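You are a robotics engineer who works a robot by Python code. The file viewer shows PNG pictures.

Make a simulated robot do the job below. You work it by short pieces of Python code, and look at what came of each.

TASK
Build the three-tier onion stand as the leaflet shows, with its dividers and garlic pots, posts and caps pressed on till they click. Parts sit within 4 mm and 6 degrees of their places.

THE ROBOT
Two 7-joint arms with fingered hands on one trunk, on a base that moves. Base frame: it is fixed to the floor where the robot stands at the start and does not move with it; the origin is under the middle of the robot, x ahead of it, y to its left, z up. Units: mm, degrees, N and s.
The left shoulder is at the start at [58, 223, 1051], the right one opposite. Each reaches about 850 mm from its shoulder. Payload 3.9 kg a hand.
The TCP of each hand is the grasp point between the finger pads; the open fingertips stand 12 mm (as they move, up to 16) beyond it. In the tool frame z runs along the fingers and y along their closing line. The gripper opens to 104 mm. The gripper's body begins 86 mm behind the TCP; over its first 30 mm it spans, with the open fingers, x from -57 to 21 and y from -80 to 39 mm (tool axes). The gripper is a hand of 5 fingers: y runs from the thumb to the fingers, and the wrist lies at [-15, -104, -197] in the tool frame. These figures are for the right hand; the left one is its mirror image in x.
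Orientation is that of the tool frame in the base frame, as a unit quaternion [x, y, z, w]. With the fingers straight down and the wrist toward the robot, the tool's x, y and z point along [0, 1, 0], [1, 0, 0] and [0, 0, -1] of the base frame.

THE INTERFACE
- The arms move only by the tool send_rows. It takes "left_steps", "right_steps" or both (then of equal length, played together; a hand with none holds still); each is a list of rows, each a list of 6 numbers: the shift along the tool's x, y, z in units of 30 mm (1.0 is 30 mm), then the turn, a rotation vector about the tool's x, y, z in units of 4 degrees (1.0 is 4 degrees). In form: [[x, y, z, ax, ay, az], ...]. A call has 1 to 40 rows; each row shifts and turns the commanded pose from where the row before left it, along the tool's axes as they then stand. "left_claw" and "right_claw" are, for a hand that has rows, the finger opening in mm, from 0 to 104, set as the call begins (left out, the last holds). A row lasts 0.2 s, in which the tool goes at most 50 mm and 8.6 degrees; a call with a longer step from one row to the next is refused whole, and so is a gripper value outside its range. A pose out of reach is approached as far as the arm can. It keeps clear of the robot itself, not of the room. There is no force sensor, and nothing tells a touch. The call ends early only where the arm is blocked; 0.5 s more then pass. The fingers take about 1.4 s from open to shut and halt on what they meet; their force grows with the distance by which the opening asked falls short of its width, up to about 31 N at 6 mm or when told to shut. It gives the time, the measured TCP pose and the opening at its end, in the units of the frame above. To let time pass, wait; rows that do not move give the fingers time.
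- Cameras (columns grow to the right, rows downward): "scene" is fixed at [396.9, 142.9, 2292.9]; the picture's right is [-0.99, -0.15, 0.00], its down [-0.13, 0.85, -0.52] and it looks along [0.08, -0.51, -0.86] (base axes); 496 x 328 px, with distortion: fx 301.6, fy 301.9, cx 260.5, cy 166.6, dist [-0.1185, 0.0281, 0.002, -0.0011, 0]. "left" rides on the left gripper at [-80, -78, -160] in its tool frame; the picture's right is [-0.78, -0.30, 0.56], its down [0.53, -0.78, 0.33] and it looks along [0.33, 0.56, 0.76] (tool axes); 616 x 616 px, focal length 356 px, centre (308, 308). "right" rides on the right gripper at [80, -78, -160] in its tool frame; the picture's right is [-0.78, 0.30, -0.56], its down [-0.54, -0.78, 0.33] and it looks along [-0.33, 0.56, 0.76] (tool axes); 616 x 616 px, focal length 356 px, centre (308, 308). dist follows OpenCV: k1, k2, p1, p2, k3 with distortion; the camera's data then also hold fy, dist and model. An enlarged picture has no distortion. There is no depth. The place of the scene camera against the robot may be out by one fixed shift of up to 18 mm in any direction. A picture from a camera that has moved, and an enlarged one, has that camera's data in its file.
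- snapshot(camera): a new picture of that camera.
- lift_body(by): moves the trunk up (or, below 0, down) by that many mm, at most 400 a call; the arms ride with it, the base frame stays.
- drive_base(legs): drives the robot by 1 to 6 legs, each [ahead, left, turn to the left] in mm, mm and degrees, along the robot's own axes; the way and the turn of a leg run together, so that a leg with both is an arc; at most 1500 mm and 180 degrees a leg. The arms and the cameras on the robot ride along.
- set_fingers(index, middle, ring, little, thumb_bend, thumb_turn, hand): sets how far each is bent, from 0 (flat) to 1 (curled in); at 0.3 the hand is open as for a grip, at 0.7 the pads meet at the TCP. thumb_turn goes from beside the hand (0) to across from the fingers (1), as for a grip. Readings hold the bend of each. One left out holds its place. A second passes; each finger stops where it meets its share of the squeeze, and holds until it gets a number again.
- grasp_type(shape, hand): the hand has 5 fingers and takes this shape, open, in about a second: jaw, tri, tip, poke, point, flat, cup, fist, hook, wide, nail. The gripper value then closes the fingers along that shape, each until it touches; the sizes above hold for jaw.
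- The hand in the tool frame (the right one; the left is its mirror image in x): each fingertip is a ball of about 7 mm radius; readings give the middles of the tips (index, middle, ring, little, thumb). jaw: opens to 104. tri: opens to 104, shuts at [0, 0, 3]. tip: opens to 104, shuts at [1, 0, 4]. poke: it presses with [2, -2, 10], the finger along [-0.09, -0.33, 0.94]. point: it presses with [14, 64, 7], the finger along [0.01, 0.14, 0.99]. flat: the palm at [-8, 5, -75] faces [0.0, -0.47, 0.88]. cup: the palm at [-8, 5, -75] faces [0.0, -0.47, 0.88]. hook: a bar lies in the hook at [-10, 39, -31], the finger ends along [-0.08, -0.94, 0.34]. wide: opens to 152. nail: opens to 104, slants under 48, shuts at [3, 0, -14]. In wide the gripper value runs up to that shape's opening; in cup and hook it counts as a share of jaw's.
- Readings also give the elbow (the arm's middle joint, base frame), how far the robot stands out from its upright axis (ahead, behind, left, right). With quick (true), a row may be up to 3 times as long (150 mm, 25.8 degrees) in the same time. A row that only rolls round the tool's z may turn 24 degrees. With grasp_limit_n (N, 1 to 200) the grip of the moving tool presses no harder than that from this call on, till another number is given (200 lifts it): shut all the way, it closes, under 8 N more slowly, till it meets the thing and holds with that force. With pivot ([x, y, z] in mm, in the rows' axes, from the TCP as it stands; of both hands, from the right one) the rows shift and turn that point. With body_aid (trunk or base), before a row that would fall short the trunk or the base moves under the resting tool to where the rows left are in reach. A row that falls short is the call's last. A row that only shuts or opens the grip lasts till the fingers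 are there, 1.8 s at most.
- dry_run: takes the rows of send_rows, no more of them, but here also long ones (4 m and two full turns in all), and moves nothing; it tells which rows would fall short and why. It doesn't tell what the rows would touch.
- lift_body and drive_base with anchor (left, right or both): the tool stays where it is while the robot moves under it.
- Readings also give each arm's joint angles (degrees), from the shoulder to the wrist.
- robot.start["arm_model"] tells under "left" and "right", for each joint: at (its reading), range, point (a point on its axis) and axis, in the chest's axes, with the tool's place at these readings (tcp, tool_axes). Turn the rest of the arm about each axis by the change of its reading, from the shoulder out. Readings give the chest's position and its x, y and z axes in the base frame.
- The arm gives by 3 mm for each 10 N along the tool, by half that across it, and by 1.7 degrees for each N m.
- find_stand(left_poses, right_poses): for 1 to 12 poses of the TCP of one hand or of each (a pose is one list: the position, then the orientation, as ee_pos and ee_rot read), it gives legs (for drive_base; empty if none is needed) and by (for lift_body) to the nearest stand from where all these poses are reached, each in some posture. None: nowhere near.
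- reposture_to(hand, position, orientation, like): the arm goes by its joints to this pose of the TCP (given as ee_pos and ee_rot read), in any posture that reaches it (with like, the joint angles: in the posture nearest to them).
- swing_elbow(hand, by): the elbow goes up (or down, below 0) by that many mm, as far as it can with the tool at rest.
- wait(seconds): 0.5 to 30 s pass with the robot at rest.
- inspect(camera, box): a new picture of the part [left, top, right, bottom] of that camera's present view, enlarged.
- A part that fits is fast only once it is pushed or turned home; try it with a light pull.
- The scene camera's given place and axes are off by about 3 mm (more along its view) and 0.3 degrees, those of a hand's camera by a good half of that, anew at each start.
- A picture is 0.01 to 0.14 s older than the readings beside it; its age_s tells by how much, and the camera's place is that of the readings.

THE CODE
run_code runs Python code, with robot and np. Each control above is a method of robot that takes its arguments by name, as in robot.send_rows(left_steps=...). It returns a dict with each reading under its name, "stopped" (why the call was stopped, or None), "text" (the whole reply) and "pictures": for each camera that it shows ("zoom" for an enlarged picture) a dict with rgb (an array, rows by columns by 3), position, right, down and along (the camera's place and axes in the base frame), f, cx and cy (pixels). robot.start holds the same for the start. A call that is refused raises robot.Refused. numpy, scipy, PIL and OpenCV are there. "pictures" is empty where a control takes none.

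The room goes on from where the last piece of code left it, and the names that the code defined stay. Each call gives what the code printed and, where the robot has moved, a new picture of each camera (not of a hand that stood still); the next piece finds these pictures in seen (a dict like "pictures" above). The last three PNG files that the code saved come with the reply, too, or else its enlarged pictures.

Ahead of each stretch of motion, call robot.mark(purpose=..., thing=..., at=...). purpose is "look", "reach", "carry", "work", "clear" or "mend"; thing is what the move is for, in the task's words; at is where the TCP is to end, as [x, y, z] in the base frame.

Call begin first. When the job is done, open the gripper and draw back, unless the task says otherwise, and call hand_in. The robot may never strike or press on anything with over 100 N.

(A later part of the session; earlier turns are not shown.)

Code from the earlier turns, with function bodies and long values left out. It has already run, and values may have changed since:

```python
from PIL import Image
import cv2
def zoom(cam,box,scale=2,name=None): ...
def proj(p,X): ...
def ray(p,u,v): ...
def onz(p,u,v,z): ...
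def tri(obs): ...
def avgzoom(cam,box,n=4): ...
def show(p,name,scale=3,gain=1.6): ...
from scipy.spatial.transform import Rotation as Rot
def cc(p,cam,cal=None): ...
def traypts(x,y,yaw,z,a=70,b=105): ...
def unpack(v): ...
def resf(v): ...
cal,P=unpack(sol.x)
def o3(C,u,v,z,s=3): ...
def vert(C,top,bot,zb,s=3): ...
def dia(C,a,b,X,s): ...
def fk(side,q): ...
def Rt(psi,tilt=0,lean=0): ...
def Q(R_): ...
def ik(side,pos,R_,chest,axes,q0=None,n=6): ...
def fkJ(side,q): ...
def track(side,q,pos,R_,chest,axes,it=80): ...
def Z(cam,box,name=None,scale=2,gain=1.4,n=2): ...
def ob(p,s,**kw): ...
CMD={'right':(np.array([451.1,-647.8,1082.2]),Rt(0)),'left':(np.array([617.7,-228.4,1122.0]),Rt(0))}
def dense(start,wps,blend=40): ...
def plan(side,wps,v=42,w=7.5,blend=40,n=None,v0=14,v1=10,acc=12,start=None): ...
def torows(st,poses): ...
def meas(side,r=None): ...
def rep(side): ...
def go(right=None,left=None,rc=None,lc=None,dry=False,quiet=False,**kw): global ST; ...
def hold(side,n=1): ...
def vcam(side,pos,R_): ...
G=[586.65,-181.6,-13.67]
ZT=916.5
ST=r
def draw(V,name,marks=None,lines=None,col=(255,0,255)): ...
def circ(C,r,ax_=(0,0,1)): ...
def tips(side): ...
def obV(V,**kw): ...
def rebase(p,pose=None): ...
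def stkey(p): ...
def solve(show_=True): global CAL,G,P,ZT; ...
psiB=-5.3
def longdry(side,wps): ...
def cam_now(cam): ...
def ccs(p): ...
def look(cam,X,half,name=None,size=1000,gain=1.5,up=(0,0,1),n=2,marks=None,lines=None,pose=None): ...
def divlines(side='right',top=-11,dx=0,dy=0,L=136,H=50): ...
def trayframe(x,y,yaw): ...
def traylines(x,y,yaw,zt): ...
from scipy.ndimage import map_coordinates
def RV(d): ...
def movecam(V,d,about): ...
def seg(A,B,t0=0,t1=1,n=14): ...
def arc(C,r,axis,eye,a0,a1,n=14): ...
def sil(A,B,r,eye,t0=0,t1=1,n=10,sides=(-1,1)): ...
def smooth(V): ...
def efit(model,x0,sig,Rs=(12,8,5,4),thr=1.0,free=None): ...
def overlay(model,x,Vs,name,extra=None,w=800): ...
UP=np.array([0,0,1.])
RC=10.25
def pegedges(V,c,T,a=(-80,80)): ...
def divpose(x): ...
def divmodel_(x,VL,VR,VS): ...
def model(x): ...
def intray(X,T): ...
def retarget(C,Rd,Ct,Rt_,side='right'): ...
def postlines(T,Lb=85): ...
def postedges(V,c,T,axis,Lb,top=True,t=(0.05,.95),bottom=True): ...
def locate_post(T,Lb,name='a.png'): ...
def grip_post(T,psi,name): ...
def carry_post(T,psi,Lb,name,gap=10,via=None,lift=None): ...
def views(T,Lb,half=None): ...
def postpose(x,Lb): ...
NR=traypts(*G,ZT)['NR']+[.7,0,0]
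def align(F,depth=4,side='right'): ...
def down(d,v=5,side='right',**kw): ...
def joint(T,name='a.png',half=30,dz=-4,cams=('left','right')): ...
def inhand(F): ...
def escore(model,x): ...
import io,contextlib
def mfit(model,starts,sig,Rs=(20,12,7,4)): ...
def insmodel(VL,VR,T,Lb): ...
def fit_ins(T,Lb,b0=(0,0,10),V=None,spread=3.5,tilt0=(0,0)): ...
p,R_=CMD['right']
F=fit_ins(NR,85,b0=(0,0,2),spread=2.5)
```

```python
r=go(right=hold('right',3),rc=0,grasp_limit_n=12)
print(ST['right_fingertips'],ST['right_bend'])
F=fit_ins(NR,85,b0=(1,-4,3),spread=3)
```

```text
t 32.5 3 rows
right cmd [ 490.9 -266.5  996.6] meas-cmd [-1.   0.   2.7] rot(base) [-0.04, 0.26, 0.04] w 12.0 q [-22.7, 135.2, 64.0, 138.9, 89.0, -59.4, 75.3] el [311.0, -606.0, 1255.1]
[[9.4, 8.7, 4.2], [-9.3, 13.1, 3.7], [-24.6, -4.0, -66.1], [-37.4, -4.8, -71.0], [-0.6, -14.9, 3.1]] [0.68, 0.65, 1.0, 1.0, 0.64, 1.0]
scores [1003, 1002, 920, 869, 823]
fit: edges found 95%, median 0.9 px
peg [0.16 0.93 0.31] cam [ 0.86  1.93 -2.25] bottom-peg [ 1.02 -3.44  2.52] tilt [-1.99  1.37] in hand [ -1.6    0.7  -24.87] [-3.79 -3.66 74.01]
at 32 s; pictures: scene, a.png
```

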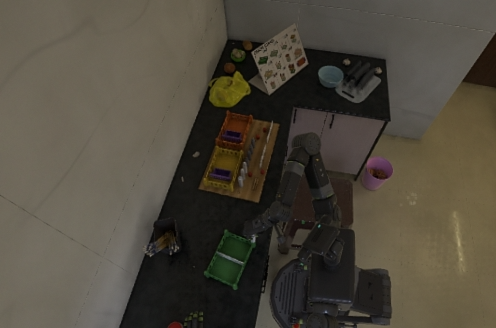

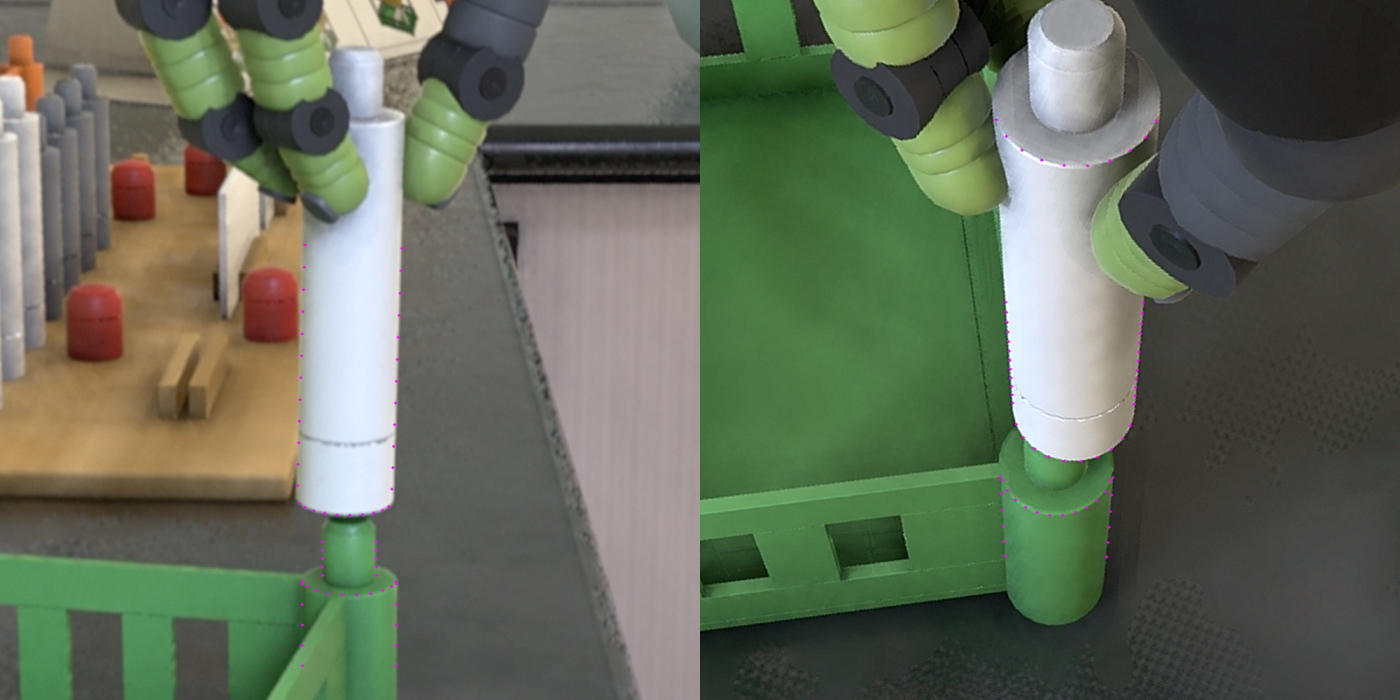

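```python
def centre(F,gap=2.5,side='right',rot=1.0):
    a=F['a'];ax_=np.cross(a,UP);D=cv2.Rodrigues(rot*ax_/max(np.linalg.norm(ax_),1e-9)*np.arccos(np.clip(a@UP,-1,1)))[0]
    p,R_=CMD[side];tp=F['T']+[0,0,gap]+D@(p-F['B']);tR=D@R_
    go(right=plan(side,[(tp,tR)],v=6,w=2.2,v0=5,v1=4))
centre(F)
print(ST['right_fingertips'],ST['right_bend'])
F=fit_ins(NR,85,b0=(0,0,2.5),spread=2.5)
```

```text
t 33.6 2 rows
right cmd [ 492.6 -264.9  996.7] meas-cmd [-0.9 -0.4  2.2] rot(base) [0.0, 0.08, 0.01] w 11.9 q [-23.5, 134.5, 63.9, 137.6, 90.7, -58.4, 73.8] el [312.8, -607.6, 1251.0]
[[9.0, 9.6, 3.8], [-9.3, 12.6, 3.0], [-24.6, -4.0, -66.1], [-37.4, -4.8, -71.0], [-0.6, -14.9, 3.1]] [0.68, 0.66, 1.0, 1.0, 0.64, 1.0]
scores [1008, 1008, 1006, 1006, 1005]
fit: edges found 94%, median 1.0 px
peg [0.13 0.93 0.1 ] cam [ 0.57  2.27 -2.51] bottom-peg [0.57 0.57 1.54] tilt [-0.26 -0.31] in hand [ -1.97   0.85 -23.98] [-3.8  -2.9  74.93]
at 34 s; pictures: scene, a.png
```

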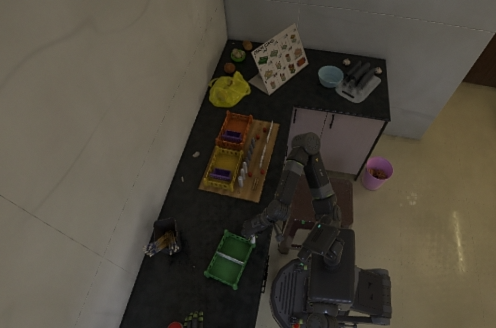

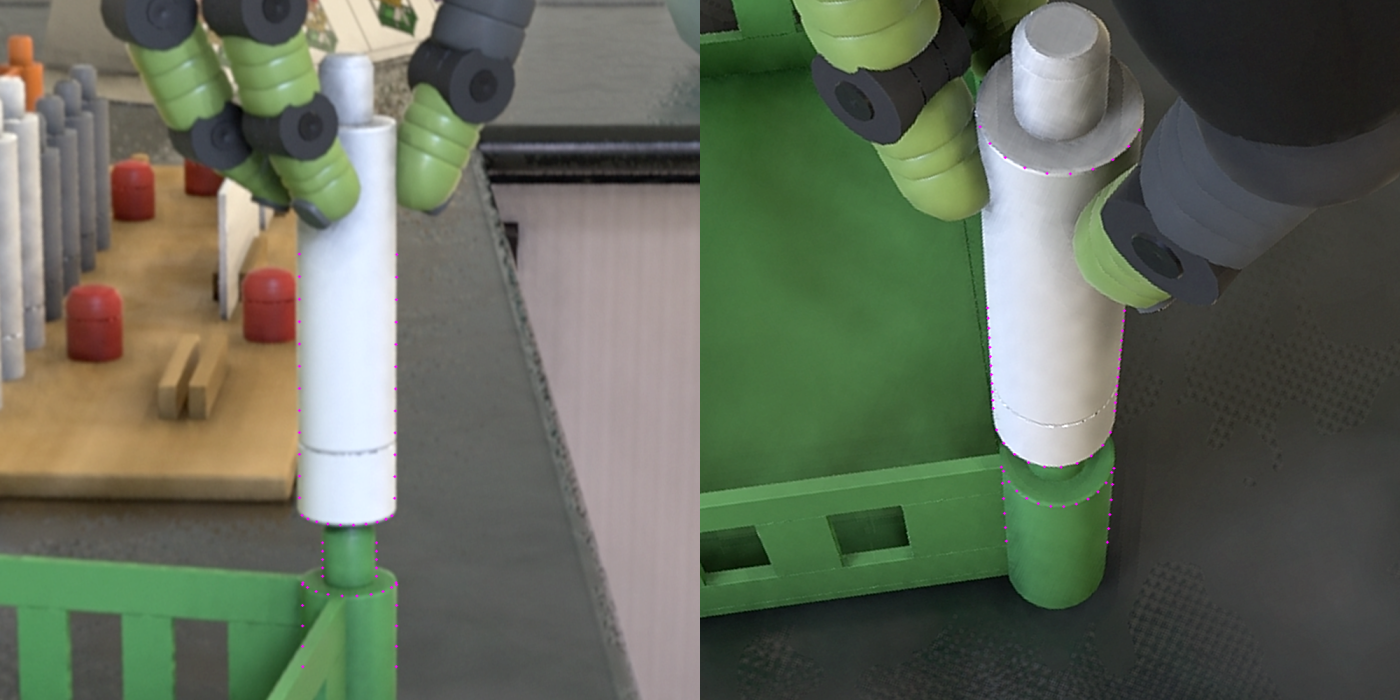

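```python
p,R_=CMD['right']
robot.mark(purpose='work',thing='first white post',at=(p+[-.4,-.4,-17]).round(1).tolist())
go(right=[(p+[-.4,-.4,-z],R_) for z in(3,7,11,14,17)])
print(ST['right_fingertips'])
Vs=joint(F['T'],dz=-10)
```

```text
t 35.1 5 rows
right cmd [ 492.2 -265.3  979.7] meas-cmd [0.2 0.1 3.7] rot(base) [0.09, 0.01, 0.26] w 12.3 q [-24.8, 134.7, 62.1, 139.4, 86.6, -57.2, 76.7] el [320.9, -608.9, 1246.1]
[[9.0, 9.6, 3.8], [-9.3, 12.6, 3.0], [-24.6, -4.0, -66.1], [-37.4, -4.8, -71.0], [-0.3, -14.3, 3.4]]
at 35 s; pictures: scene, right, a.png
```

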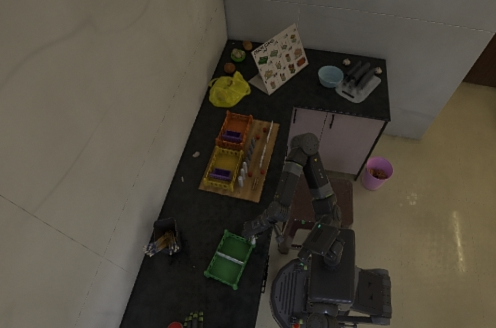

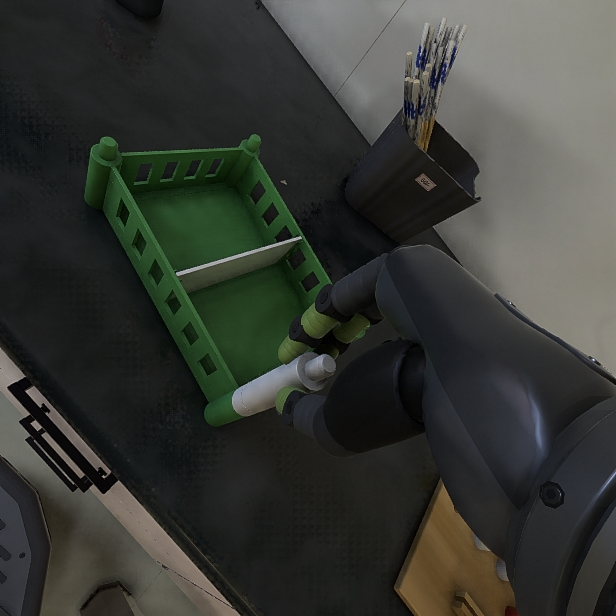

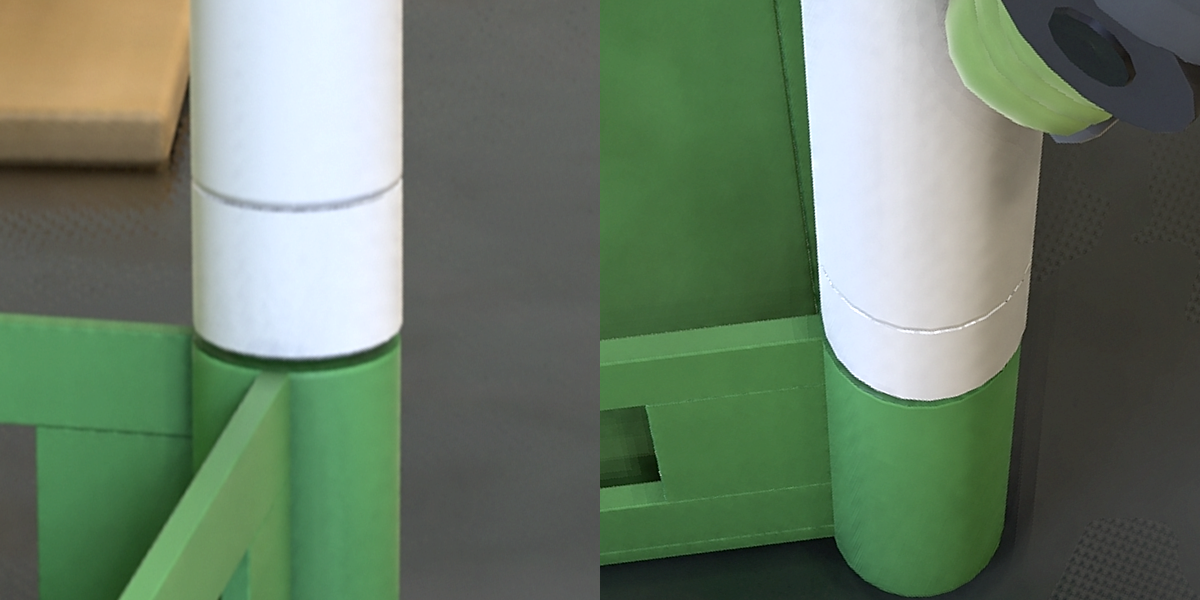

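```python
down(5,v=2.5)
print(ST['right_fingertips'])
Vs=joint(F['T'],dz=-10)
V=look('left',F['T']+[0,0,65],40,'b.png',size=600)
```

```text
t 35.9 3 rows
right cmd [ 492.2 -265.3  974.7] meas-cmd [0.2 1.3 6.7] rot(base) [-0.01, -0.33, 0.0] w 11.9 q [-25.0, 134.8, 61.9, 139.6, 85.9, -57.0, 77.3] el [320.6, -609.0, 1246.4]
[[8.9, 9.4, 4.1], [-9.3, 12.6, 3.0], [-24.6, -4.0, -66.1], [-37.4, -4.8, -71.0], [-0.3, -14.3, 3.4]]
at 36 s; pictures: scene, a.png, b.png
```

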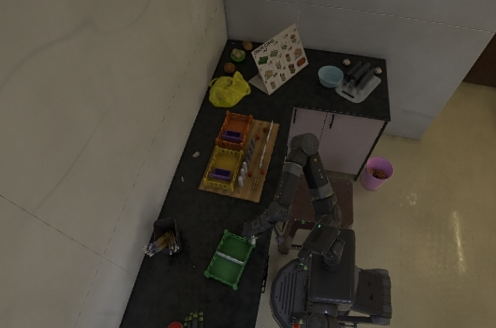

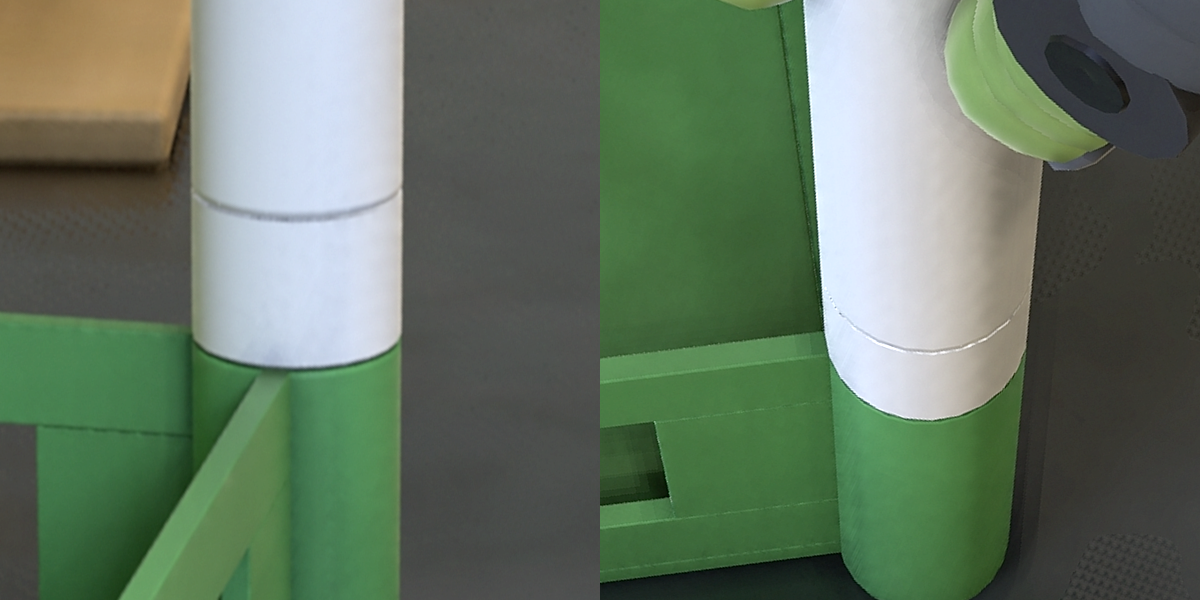

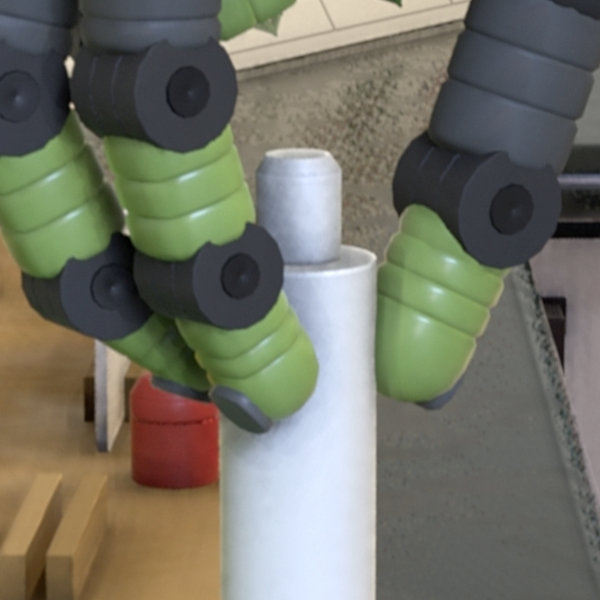

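```python
down(3,v=3)
Va=look('left',F['T']+[0,0,-35],45,size=700)
down(-14,v=5)
Vb=look('left',F['T']+[0,0,-35],45,size=700)
Image.fromarray(np.concatenate([draw(Va,None),draw(Vb,None)],1)).save('a.png')
```

```text
t 36.6 2 rows
right cmd [ 492.2 -265.3  971.7] meas-cmd [0.  1.9 8.7] rot(base) [0.21, -0.63, 0.1] w 12.2 q [-25.1, 134.9, 61.8, 139.7, 85.3, -56.8, 77.8] el [320.6, -609.0, 1246.4]
t 37.6 3 rows
right cmd [ 492.2 -265.3  985.7] meas-cmd [-1.4  0.3  1.2] rot(base) [-0.06, -0.02, 0.1] w 11.9 q [-23.9, 134.8, 62.3, 139.1, 88.0, -57.3, 76.0] el [316.7, -606.2, 1247.5]
at 38 s; pictures: scene, right, a.png
```

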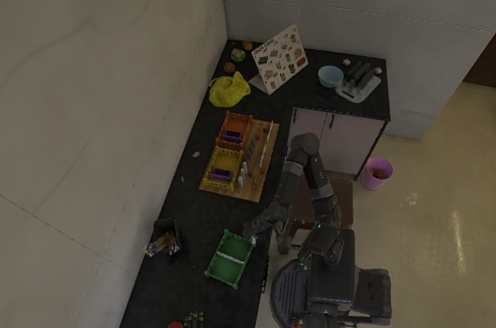

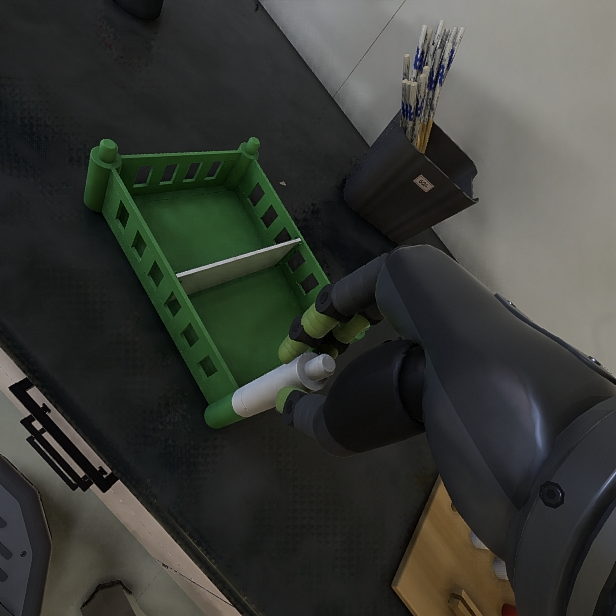

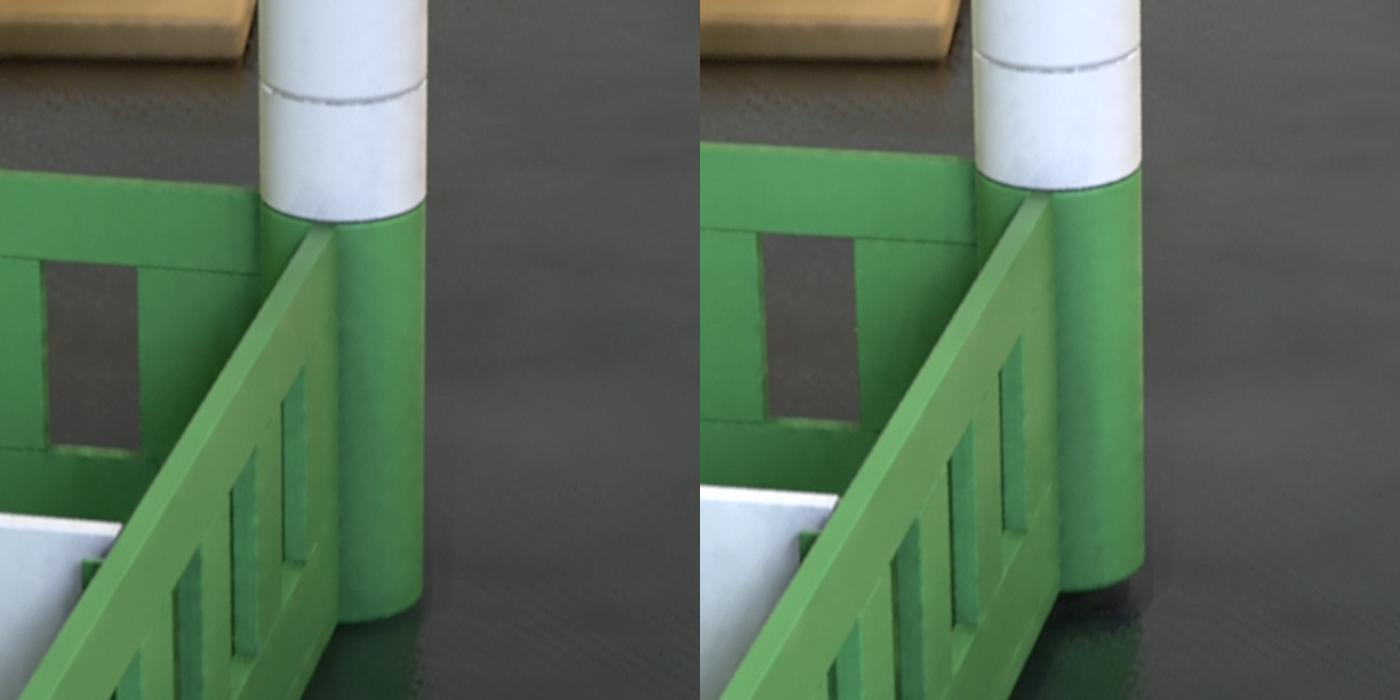

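```python
down(5.5,v=4)
p,R_=CMD['right']
robot.mark(purpose='clear',thing='first white post',at=(p+[0,0,70]).round(1).tolist())
go(right=hold('right'),rc=34,quiet=True)
go(right=plan('right',[(p+[0,0,70],Rt(15))],v0=10,v1=20))
chp=np.array(ST['chest position']);chx=np.array(ST['chest axes']);q0=np.array(ST['right_joint angles'])
for qs in ([80,70,-60,112,75,-70,45],[40,75,-30,112,75,-70,45],[20,80,-10,112,75,-70,45]):
  for tgt,psi in(((609,-575,1030),psiB),):
    A=chx.T;pl=A.T@(np.array(tgt)-chp);Rl=A.T@Rt(psi);q=np.array(qs,float)
    for k in range(60):
        T_,Rm,J,pts=fkJ('right',q);e=np.r_[pl-T_,300*Rot.from_matrix(Rl@Rm.T).as_rotvec()];q+=np.clip(J.T@np.linalg.solve(J@J.T+.05*np.eye(6),e),-5,5)
    print(q.round(),(chp+A@pts[3]).round());print(np.array([chp+A@fkJ('right',q0+(q-q0)*t)[0] for t in np.linspace(0,1,9)]).round().T)
```

```text
t 38.3 2 rows
right cmd [ 492.2 -265.3  980.2] meas-cmd [0.8 1.2 0.8] rot(base) [0.0, 0.08, 0.1] w 12.3 q [-24.4, 135.0, 61.7, 139.4, 86.8, -56.9, 76.8] el [317.7, -606.0, 1245.6]
t 41.3 4 rows
right cmd [ 492.2 -265.3 1050.2] meas-cmd [-0.2  1.5 -0.5] rot(base) [0.23, 0.11, -0.05] w 33.2 q [-18.5, 137.5, 68.0, 129.6, 103.8, -66.1, 69.5] el [301.4, -597.0, 1269.8]
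[ 96.  75. -53. 104.  77. -92.  30.] [ 280. -696. 1059.]
[[ 492.  530.  539.  534.  529.  536.  555.  581.  609.]
 [-262. -357. -451. -531. -587. -615. -617. -600. -575.]
 [1052. 1094. 1122. 1126. 1108. 1078. 1049. 1031. 1030.]]
[  76.   65.  -23.  104.   68. -104.   27.] [ 316. -679. 1011.]
[[ 492.  530.  541.  537.  533.  537.  554.  580.  609.]
 [-262. -354. -446. -527. -587. -621. -627. -609. -575.]
 [1052. 1097. 1127. 1134. 1117. 1088. 1057. 1035. 1030.]]
[  71.   59.  -14.  104.   62. -110.   24.] [ 338. -663.  988.]
[[ 492.  531.  541.  537.  531.  535.  552.  579.  609.]
 [-262. -356. -451. -535. -597. -630. -635. -615. -575.]
 [1052. 1101. 1132. 1139. 1121. 1089. 1056. 1034. 1030.]]
at 41 s; pictures: scene, right
```

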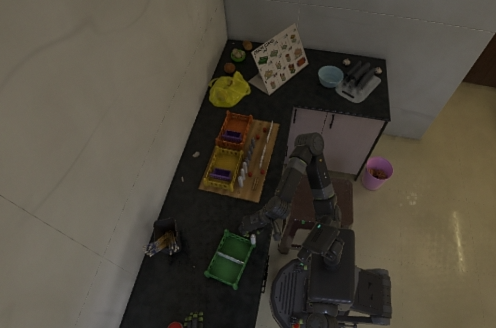

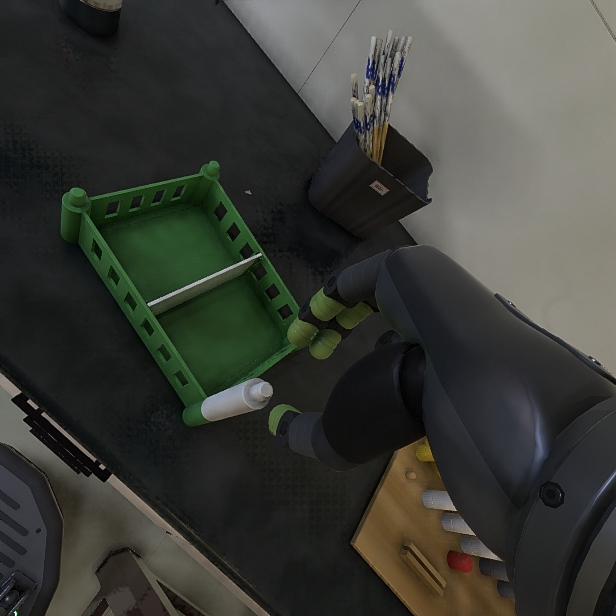

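```python
tgt=P['w2']+[0,0,45]
robot.mark(purpose='reach',thing='second white post',at=tgt.round(1).tolist())
r=robot.reposture_to(hand='right',position=[float(v) for v in tgt],orientation=[float(v) for v in Q(Rt(psiB))],like=[86,72,-48,110,73,-88,33]);ST=r
CMD['right']=(tgt,Rt(psiB));print(r['stopped'],r['time']);rep('right')
T=locate_post(P['w2'],85)
longdry('right',[((609,-575,935),Rt(-5)),((609,-575,1010),Rt(-5)),((679,-95,1020),Rt(20)),((679,-95,970),Rt(20))])
```

```text
None 45.3
right cmd [ 609.4 -574.6 1001.5] meas-cmd [-0.3 -0.8  0.1] rot(base) [0.08, 0.08, -0.13] w 33.2 q [83.9, 74.6, -43.1, 107.0, 74.2, -90.8, 31.5] el [273.7, -699.8, 1037.6]
fit: edges found 100%, median 1.3 px
post offset [ 0.3 -0.3  0.6]
every row is in reach
right fingertips at the last pose, as now bent (base frame): [[699.0, -79.0, 966.0], [704.0, -94.0, 966.0], [681.0, -121.0, 1025.0], [684.0, -132.0, 1032.0], [656.0, -104.0, 967.0]]
at 45 s; pictures: scene, right, a.png
```

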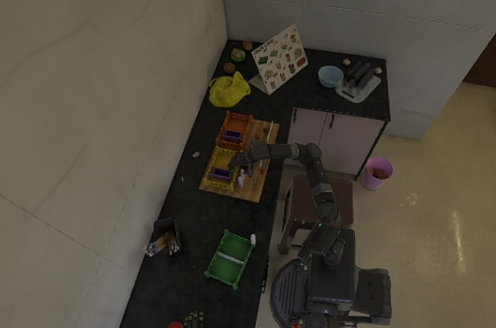

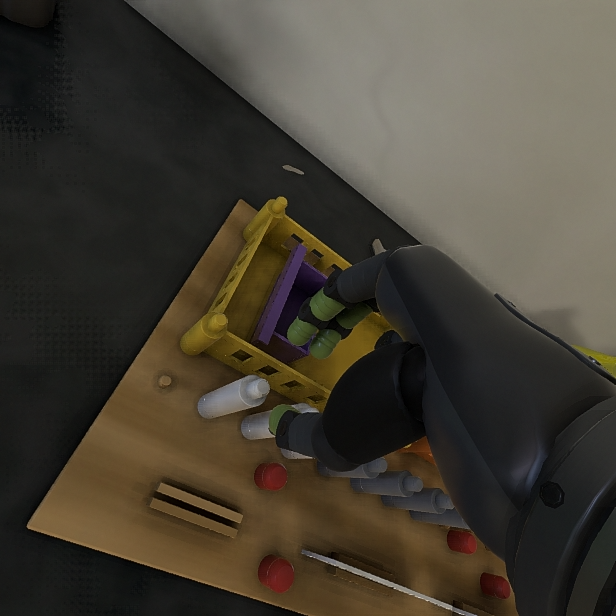

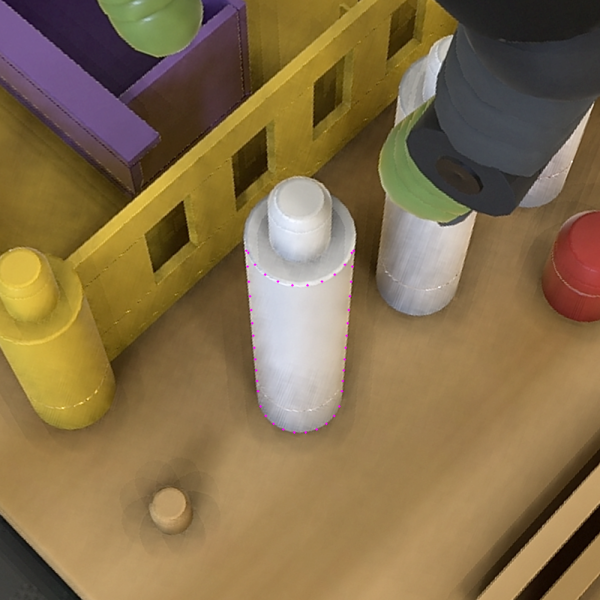

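```python
def fit_tray(T0,zt,free=('FL','FR','NL','NR'),posts=(),scene=True,name='b.png',sigz=.5,left=True):
    pts=traypts(*T0,zt);ks=list(free)+list(posts)
    VLs={k:look('left',pts[k]-[0,0,18],28,size=400,n=1) for k in ks} if left else {}
    VSs={k:look('scene',pts[k]-[0,0,12],30,size=300,up=(1,0,0),n=3) for k in free} if scene else {}
    for V in VSs.values():V['sig']=2
    def m(x):
        pp=traypts(T0[0]+x[0],T0[1]+x[1],T0[2]+x[2],zt+x[3]);E=[]
        for k,V in VLs.items():
            e=V['position'];T=pp[k]
            if k in free:E+=pegedges(V,V,T)
            else:E+=[(V,V,l) for l in sil(T-13*UP,T+8*UP,RC,e,n=6)+[arc(T-14*UP,RC,UP,e,-70,70,10)]]
            if k[1]=='L':E+=[(V,V,l) for l in sil(T-40*UP,T-16*UP,RC,e,n=5,sides=(1,) if k=='NL' else(-1,))]
        for k,V in VSs.items():
            e=V['position'];T=pp[k];E+=[(V,V,arc(T-14*UP,RC,UP,e,90,270,14))] if True else []
        return E
    x,cv_=mfit(m,[np.r_[d,0,0] for d in((0,0),(2,0),(-2,0),(0,2),(0,-2))],[3,3,1,sigz],Rs=(14,9,6,4))
    with np.printoptions(precision=2):print('tray change',x,'+-',cv_)
    if name:overlay(m,x,list(VLs.values())+list(VSs.values()),name,w=230)
    return [T0[0]+x[0],T0[1]+x[1],T0[2]+x[2]],zt+x[3]
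G,_=fit_tray(G,ZT,free=('FL','FR','NL'),posts=('NR',))
GOFF=np.array([-0.5,-1,-22.])
grip_post(T,psiB,'second white post')
FLp=traypts(*G,ZT)['FL']
if carry_post(FLp,20,85,'second white post',gap=7):F=fit_ins(FLp,85,b0=(0,0,7));print(ST['right_fingertips'])
```

```text
scores [719, 715, 713, 711, 688]
fit: edges found 91%, median 1.3 px
tray change [-0.4  -0.49  0.08  0.26] +- [0.04 0.12 0.02 0.09]
t 48.8 1 rows
right cmd [ 610.7 -574.5  935.2] meas-cmd [-0.6 -1.   0. ] rot(base) [0.17, 0.15, 0.19] w 10.8 q [73.9, 79.4, -45.8, 111.0, 71.8, -78.6, 33.9] el [248.4, -706.9, 1033.9]
[[9.1, 13.2, 3.7], [-8.1, 9.5, 4.6], [-25.0, -6.8, -55.6], [-35.6, -8.7, -62.2], [-0.8, -17.8, 4.3]]
t 53.5 17 rows
right cmd [ 678.9  -94.7 1001.4] meas-cmd [ 0.9  0.4 -0.4] rot(base) [0.13, 0.19, 0.2] w 12.6 q [102.8, 7.0, -66.2, 83.2, 60.3, -91.6, 49.6] el [503.1, -409.7, 1077.1]
scores [1085, 1085, 1084, 1084, 735]
fit: edges found 98%, median 0.5 px
peg [-0.98  1.55  1.02] cam [-0.15  2.77 -4.13] bottom-peg [-0.65  2.29  7.06] tilt [-0.82  1.22] in hand [  3.47  -2.64 -27.18] [ 1.01 -2.02 71.79]
[[8.2, 12.5, 3.5], [-8.8, 8.7, 2.9], [-24.8, -3.4, -66.5], [-36.9, -5.1, -69.1], [-1.1, -15.9, 3.1]]
at 53 s; pictures: scene, right, b.png, a.png
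```

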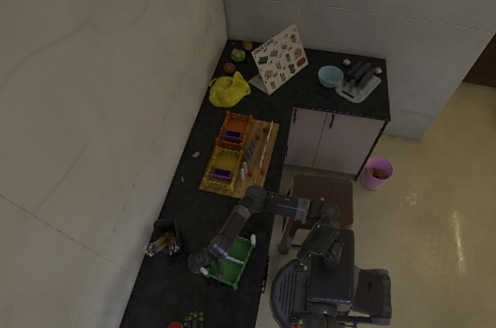

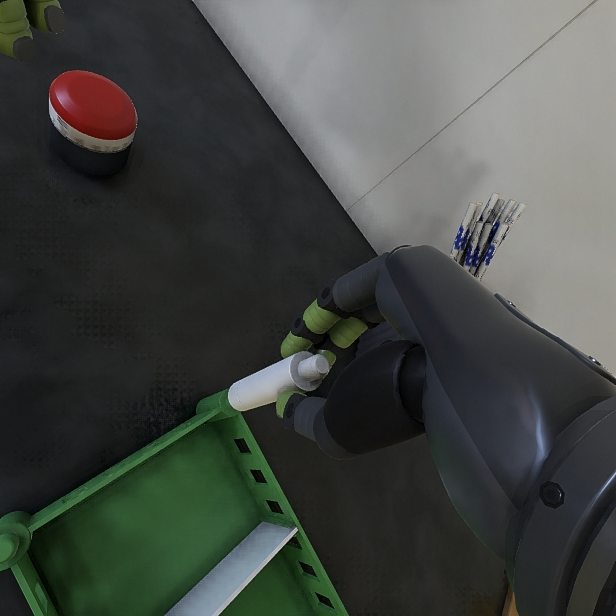

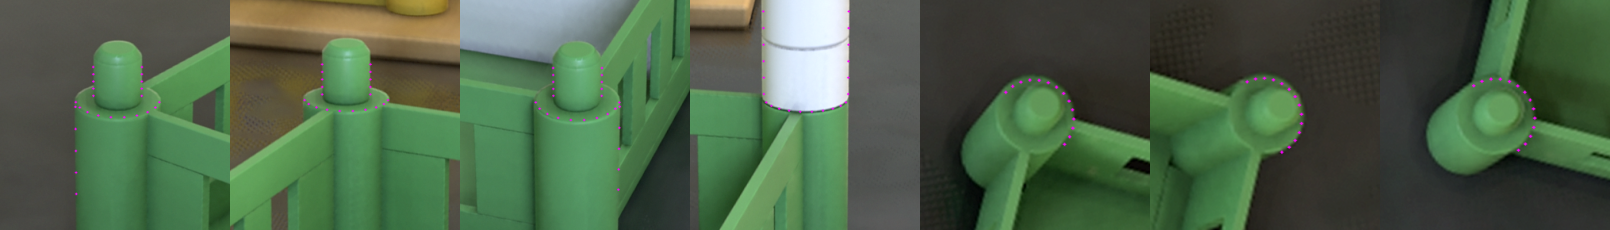

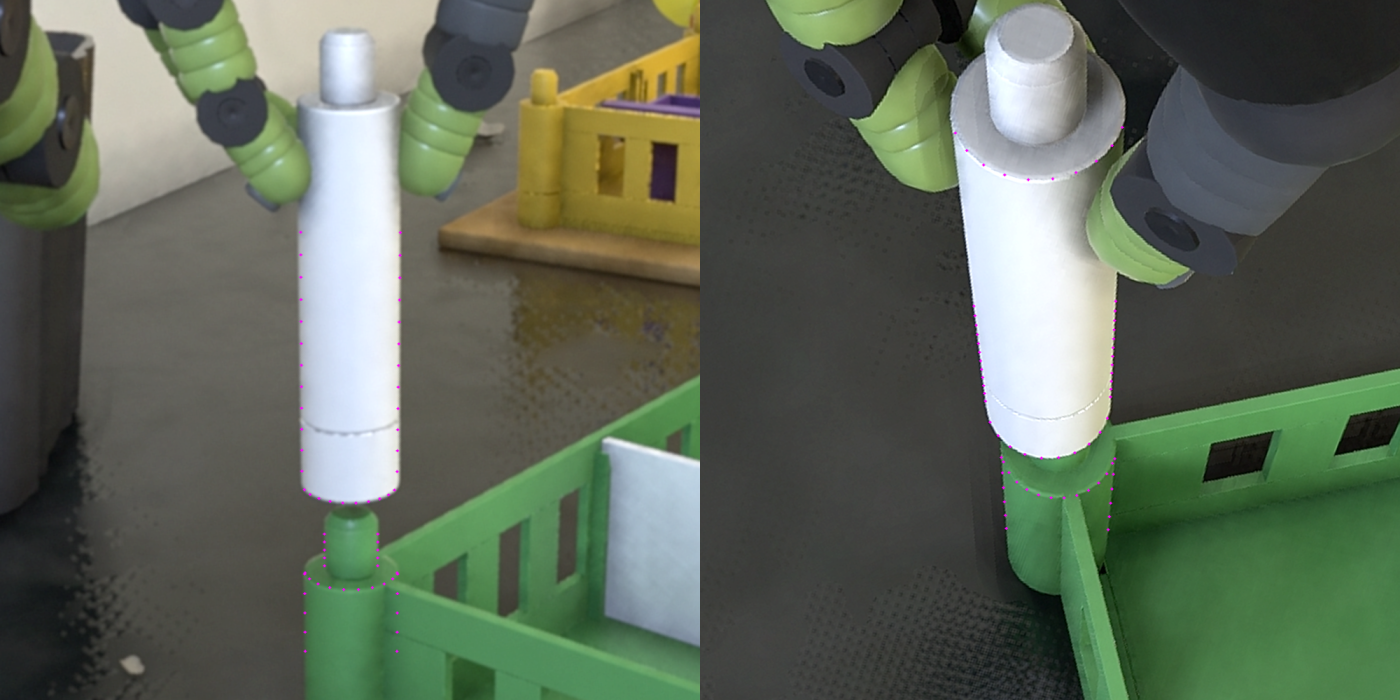

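```python
RC=10.45
F=fit_ins(FLp,85,b0=F['B']-F['T'],V=F['V'],spread=1.5)
centre(F)
F=fit_ins(FLp,85,b0=(0,0,2.5),spread=2)
```

```text
scores [1112, 1112, 1111, 1111, 1111]
fit: edges found 97%, median 0.5 px
peg [-0.42  0.2   0.35] cam [-1.19  2.21 -1.09] bottom-peg [-0.73  2.33  7.19] tilt [-0.34  1.  ] in hand [  1.61  -0.81 -23.61] [-0.21 -0.85 75.37]
t 54.4 2 rows
right cmd [680.1 -98.4 996.7] meas-cmd [ 0.1  2.  -0.6] rot(base) [-0.0, 0.09, 0.04] w 12.6 q [101.8, 7.9, -65.9, 84.1, 60.0, -90.8, 50.1] el [502.2, -415.3, 1069.4]
scores [1112, 1111, 1111, 1111, 1111]
fit: edges found 98%, median 0.4 px
peg [-0.7   0.87  0.55] cam [-1.04  2.53 -1.99] bottom-peg [ 0.43 -0.41  1.4 ] tilt [-0.02  0.05] in hand [  1.67  -0.83 -23.65] [-0.24 -0.87 75.33]
at 54 s; pictures: scene, right, a.png
```

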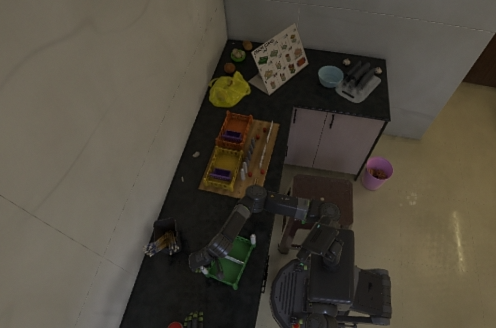

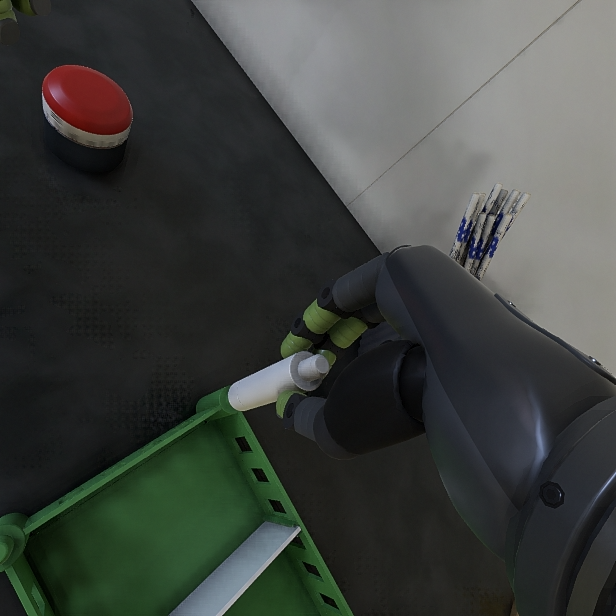

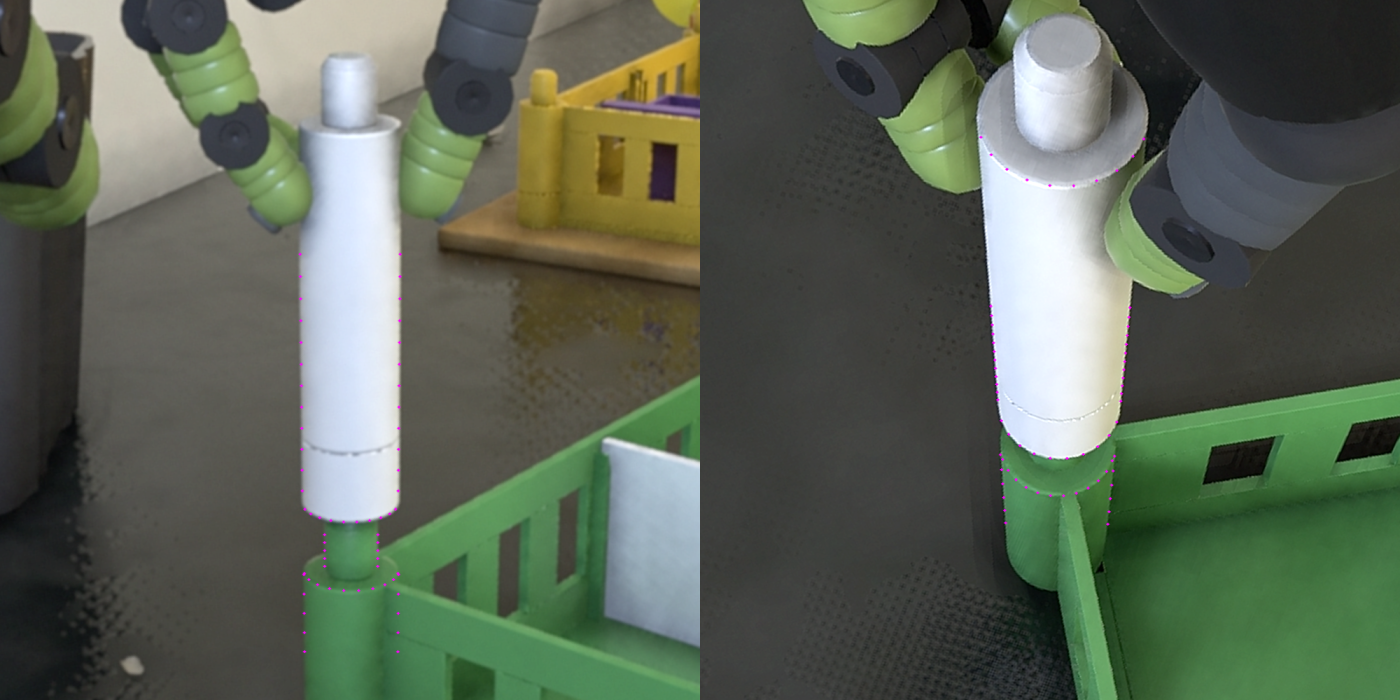

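```python
def press(F,name,over=9.5,pull=3,side='right'):
    p,R_=CMD[side];d=F['B']-F['T'];seat=p-[d[0]*.8,d[1]*.8,d[2]+14]
    robot.mark(purpose='work',thing=name,at=(seat-[0,0,over]).round(1).tolist())
    zs=[d[2]+11,d[2]+6.5,5,1,-2.5,-6,-over]
    go(**{side:[(seat+[0,0,z],R_) for z in zs]})
    Va=look('left',F['T']+[0,0,-33],45,size=600);Vc=look('right',F['T']+[0,0,-14],25,size=600)
    Vs=[Va,Vc]
    if pull:
        go(**{side:[(seat+[0,0,z],R_) for z in(-4,0,pull)]});Vs.append(look('left',F['T']+[0,0,-33],45,size=600))
    Image.fromarray(np.concatenate([draw(V,None) for V in Vs],1)).save('a.png');return seat
seat=press(F,'second white post')
```

```text
t 56.1 7 rows
right cmd [679.7 -98.1 971.8] meas-cmd [ 1.6 -0.   7.4] rot(base) [0.43, -0.5, 0.04] w 12.7 q [99.5, 8.7, -66.7, 85.8, 58.2, -89.3, 51.0] el [501.6, -419.9, 1056.0]
t 57.2 3 rows
right cmd [679.7 -98.1 984.3] meas-cmd [-0.8  1.1 -0.6] rot(base) [0.06, 0.18, -0.05] w 12.0 q [100.1, 8.5, -66.3, 85.6, 58.8, -90.3, 50.7] el [505.0, -418.2, 1060.5]
at 57 s; pictures: scene, right, a.png
```

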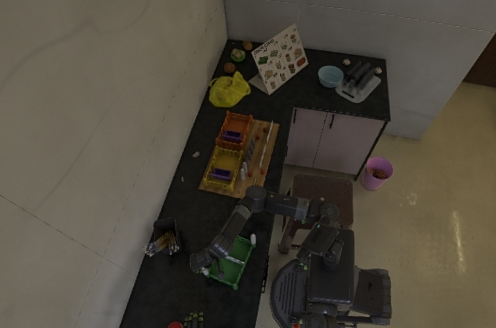

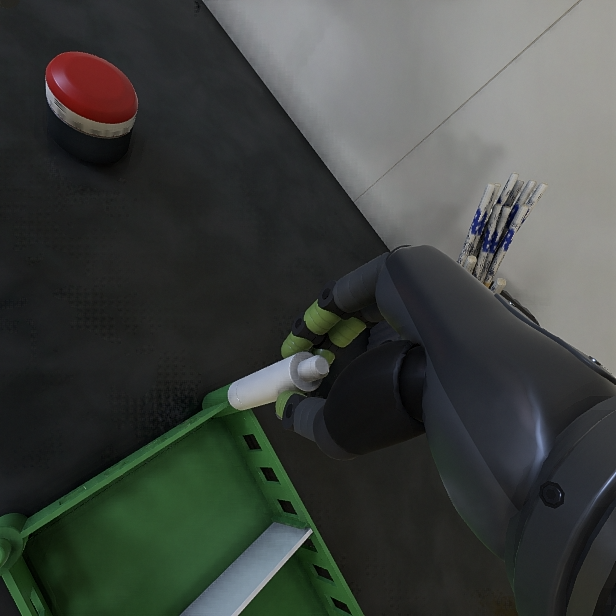

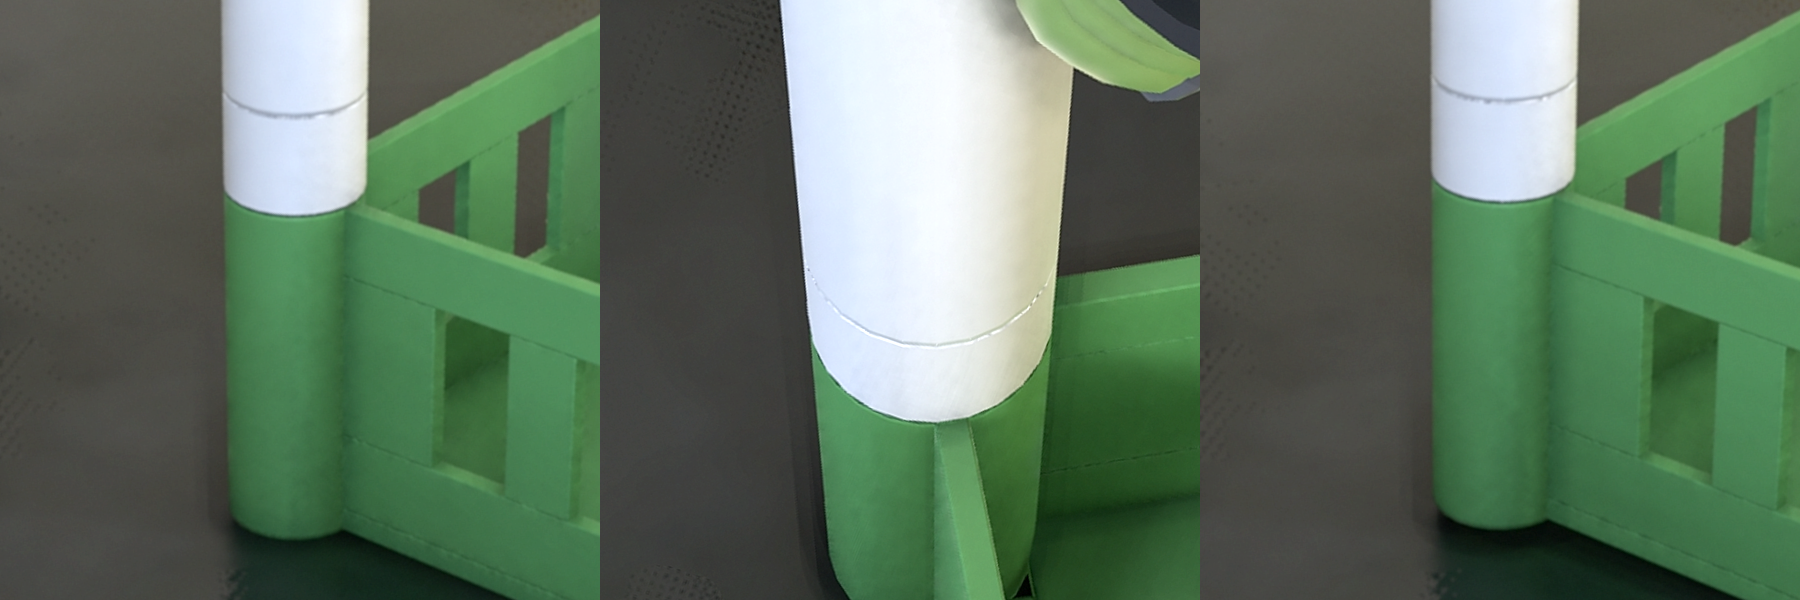

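```python
def safe_go(ps,side='right',**kw):
    r=robot.dry_run(**{side+'_steps':torows(CMD[side],ps)})
    if 'every row' not in r['text']:print(r['text']);raise RuntimeError('not in reach')
    return go(**{side:ps},**kw)
def release_to(seat,name,hov,Rh,nxt,rise=60,via=None,claw=34,above=22):
    p,R_=CMD['right']
    if seat is not None and abs(p[2]-seat[2])>.5:go(right=[(seat,R_)],quiet=True)
    p,R_=CMD['right']
    robot.mark(purpose='clear',thing=name,at=(p+[0,0,rise]).round(1).tolist())
    go(right=hold('right'),rc=claw,quiet=True)
    robot.mark(purpose='reach',thing=nxt,at=np.round(hov,1).tolist())
    wps=[(p+[0,0,rise+20],R_)]+(via or [])+[(hov+[0,0,above],Rh),(hov,Rh)]
    safe_go(plan('right',wps,blend=[35]+[70]*len(via or [])+[above],v0=12))
release_to(seat,'second white post',P['w3']+[0,0,22],Rt(psiB),'third white post')
T=locate_post(P['w3'],85,'c.png')
G,_=fit_tray(G,ZT,free=('FR','NL'),posts=('NR','FL'))
```

```text
t 64.2 18 rows
right cmd [ 605.7 -617.5  978.5] meas-cmd [-2.3  0.2 -0.6] rot(base) [0.01, 0.16, -0.13] w 34.0 q [83.7, 81.6, -48.9, 104.5, 77.5, -82.1, 25.6] el [239.1, -708.7, 1045.7]
fit: edges found 100%, median 0.6 px
post offset [1.  0.1 0.6]
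scores [843, 843, 843, 843, 843]
fit: edges found 95%, median 0.5 px
tray change [-0.24 -0.05  0.2  -0.17] +- [0.04 0.12 0.02 0.09]
at 64 s; pictures: scene, right, c.png, b.png
```

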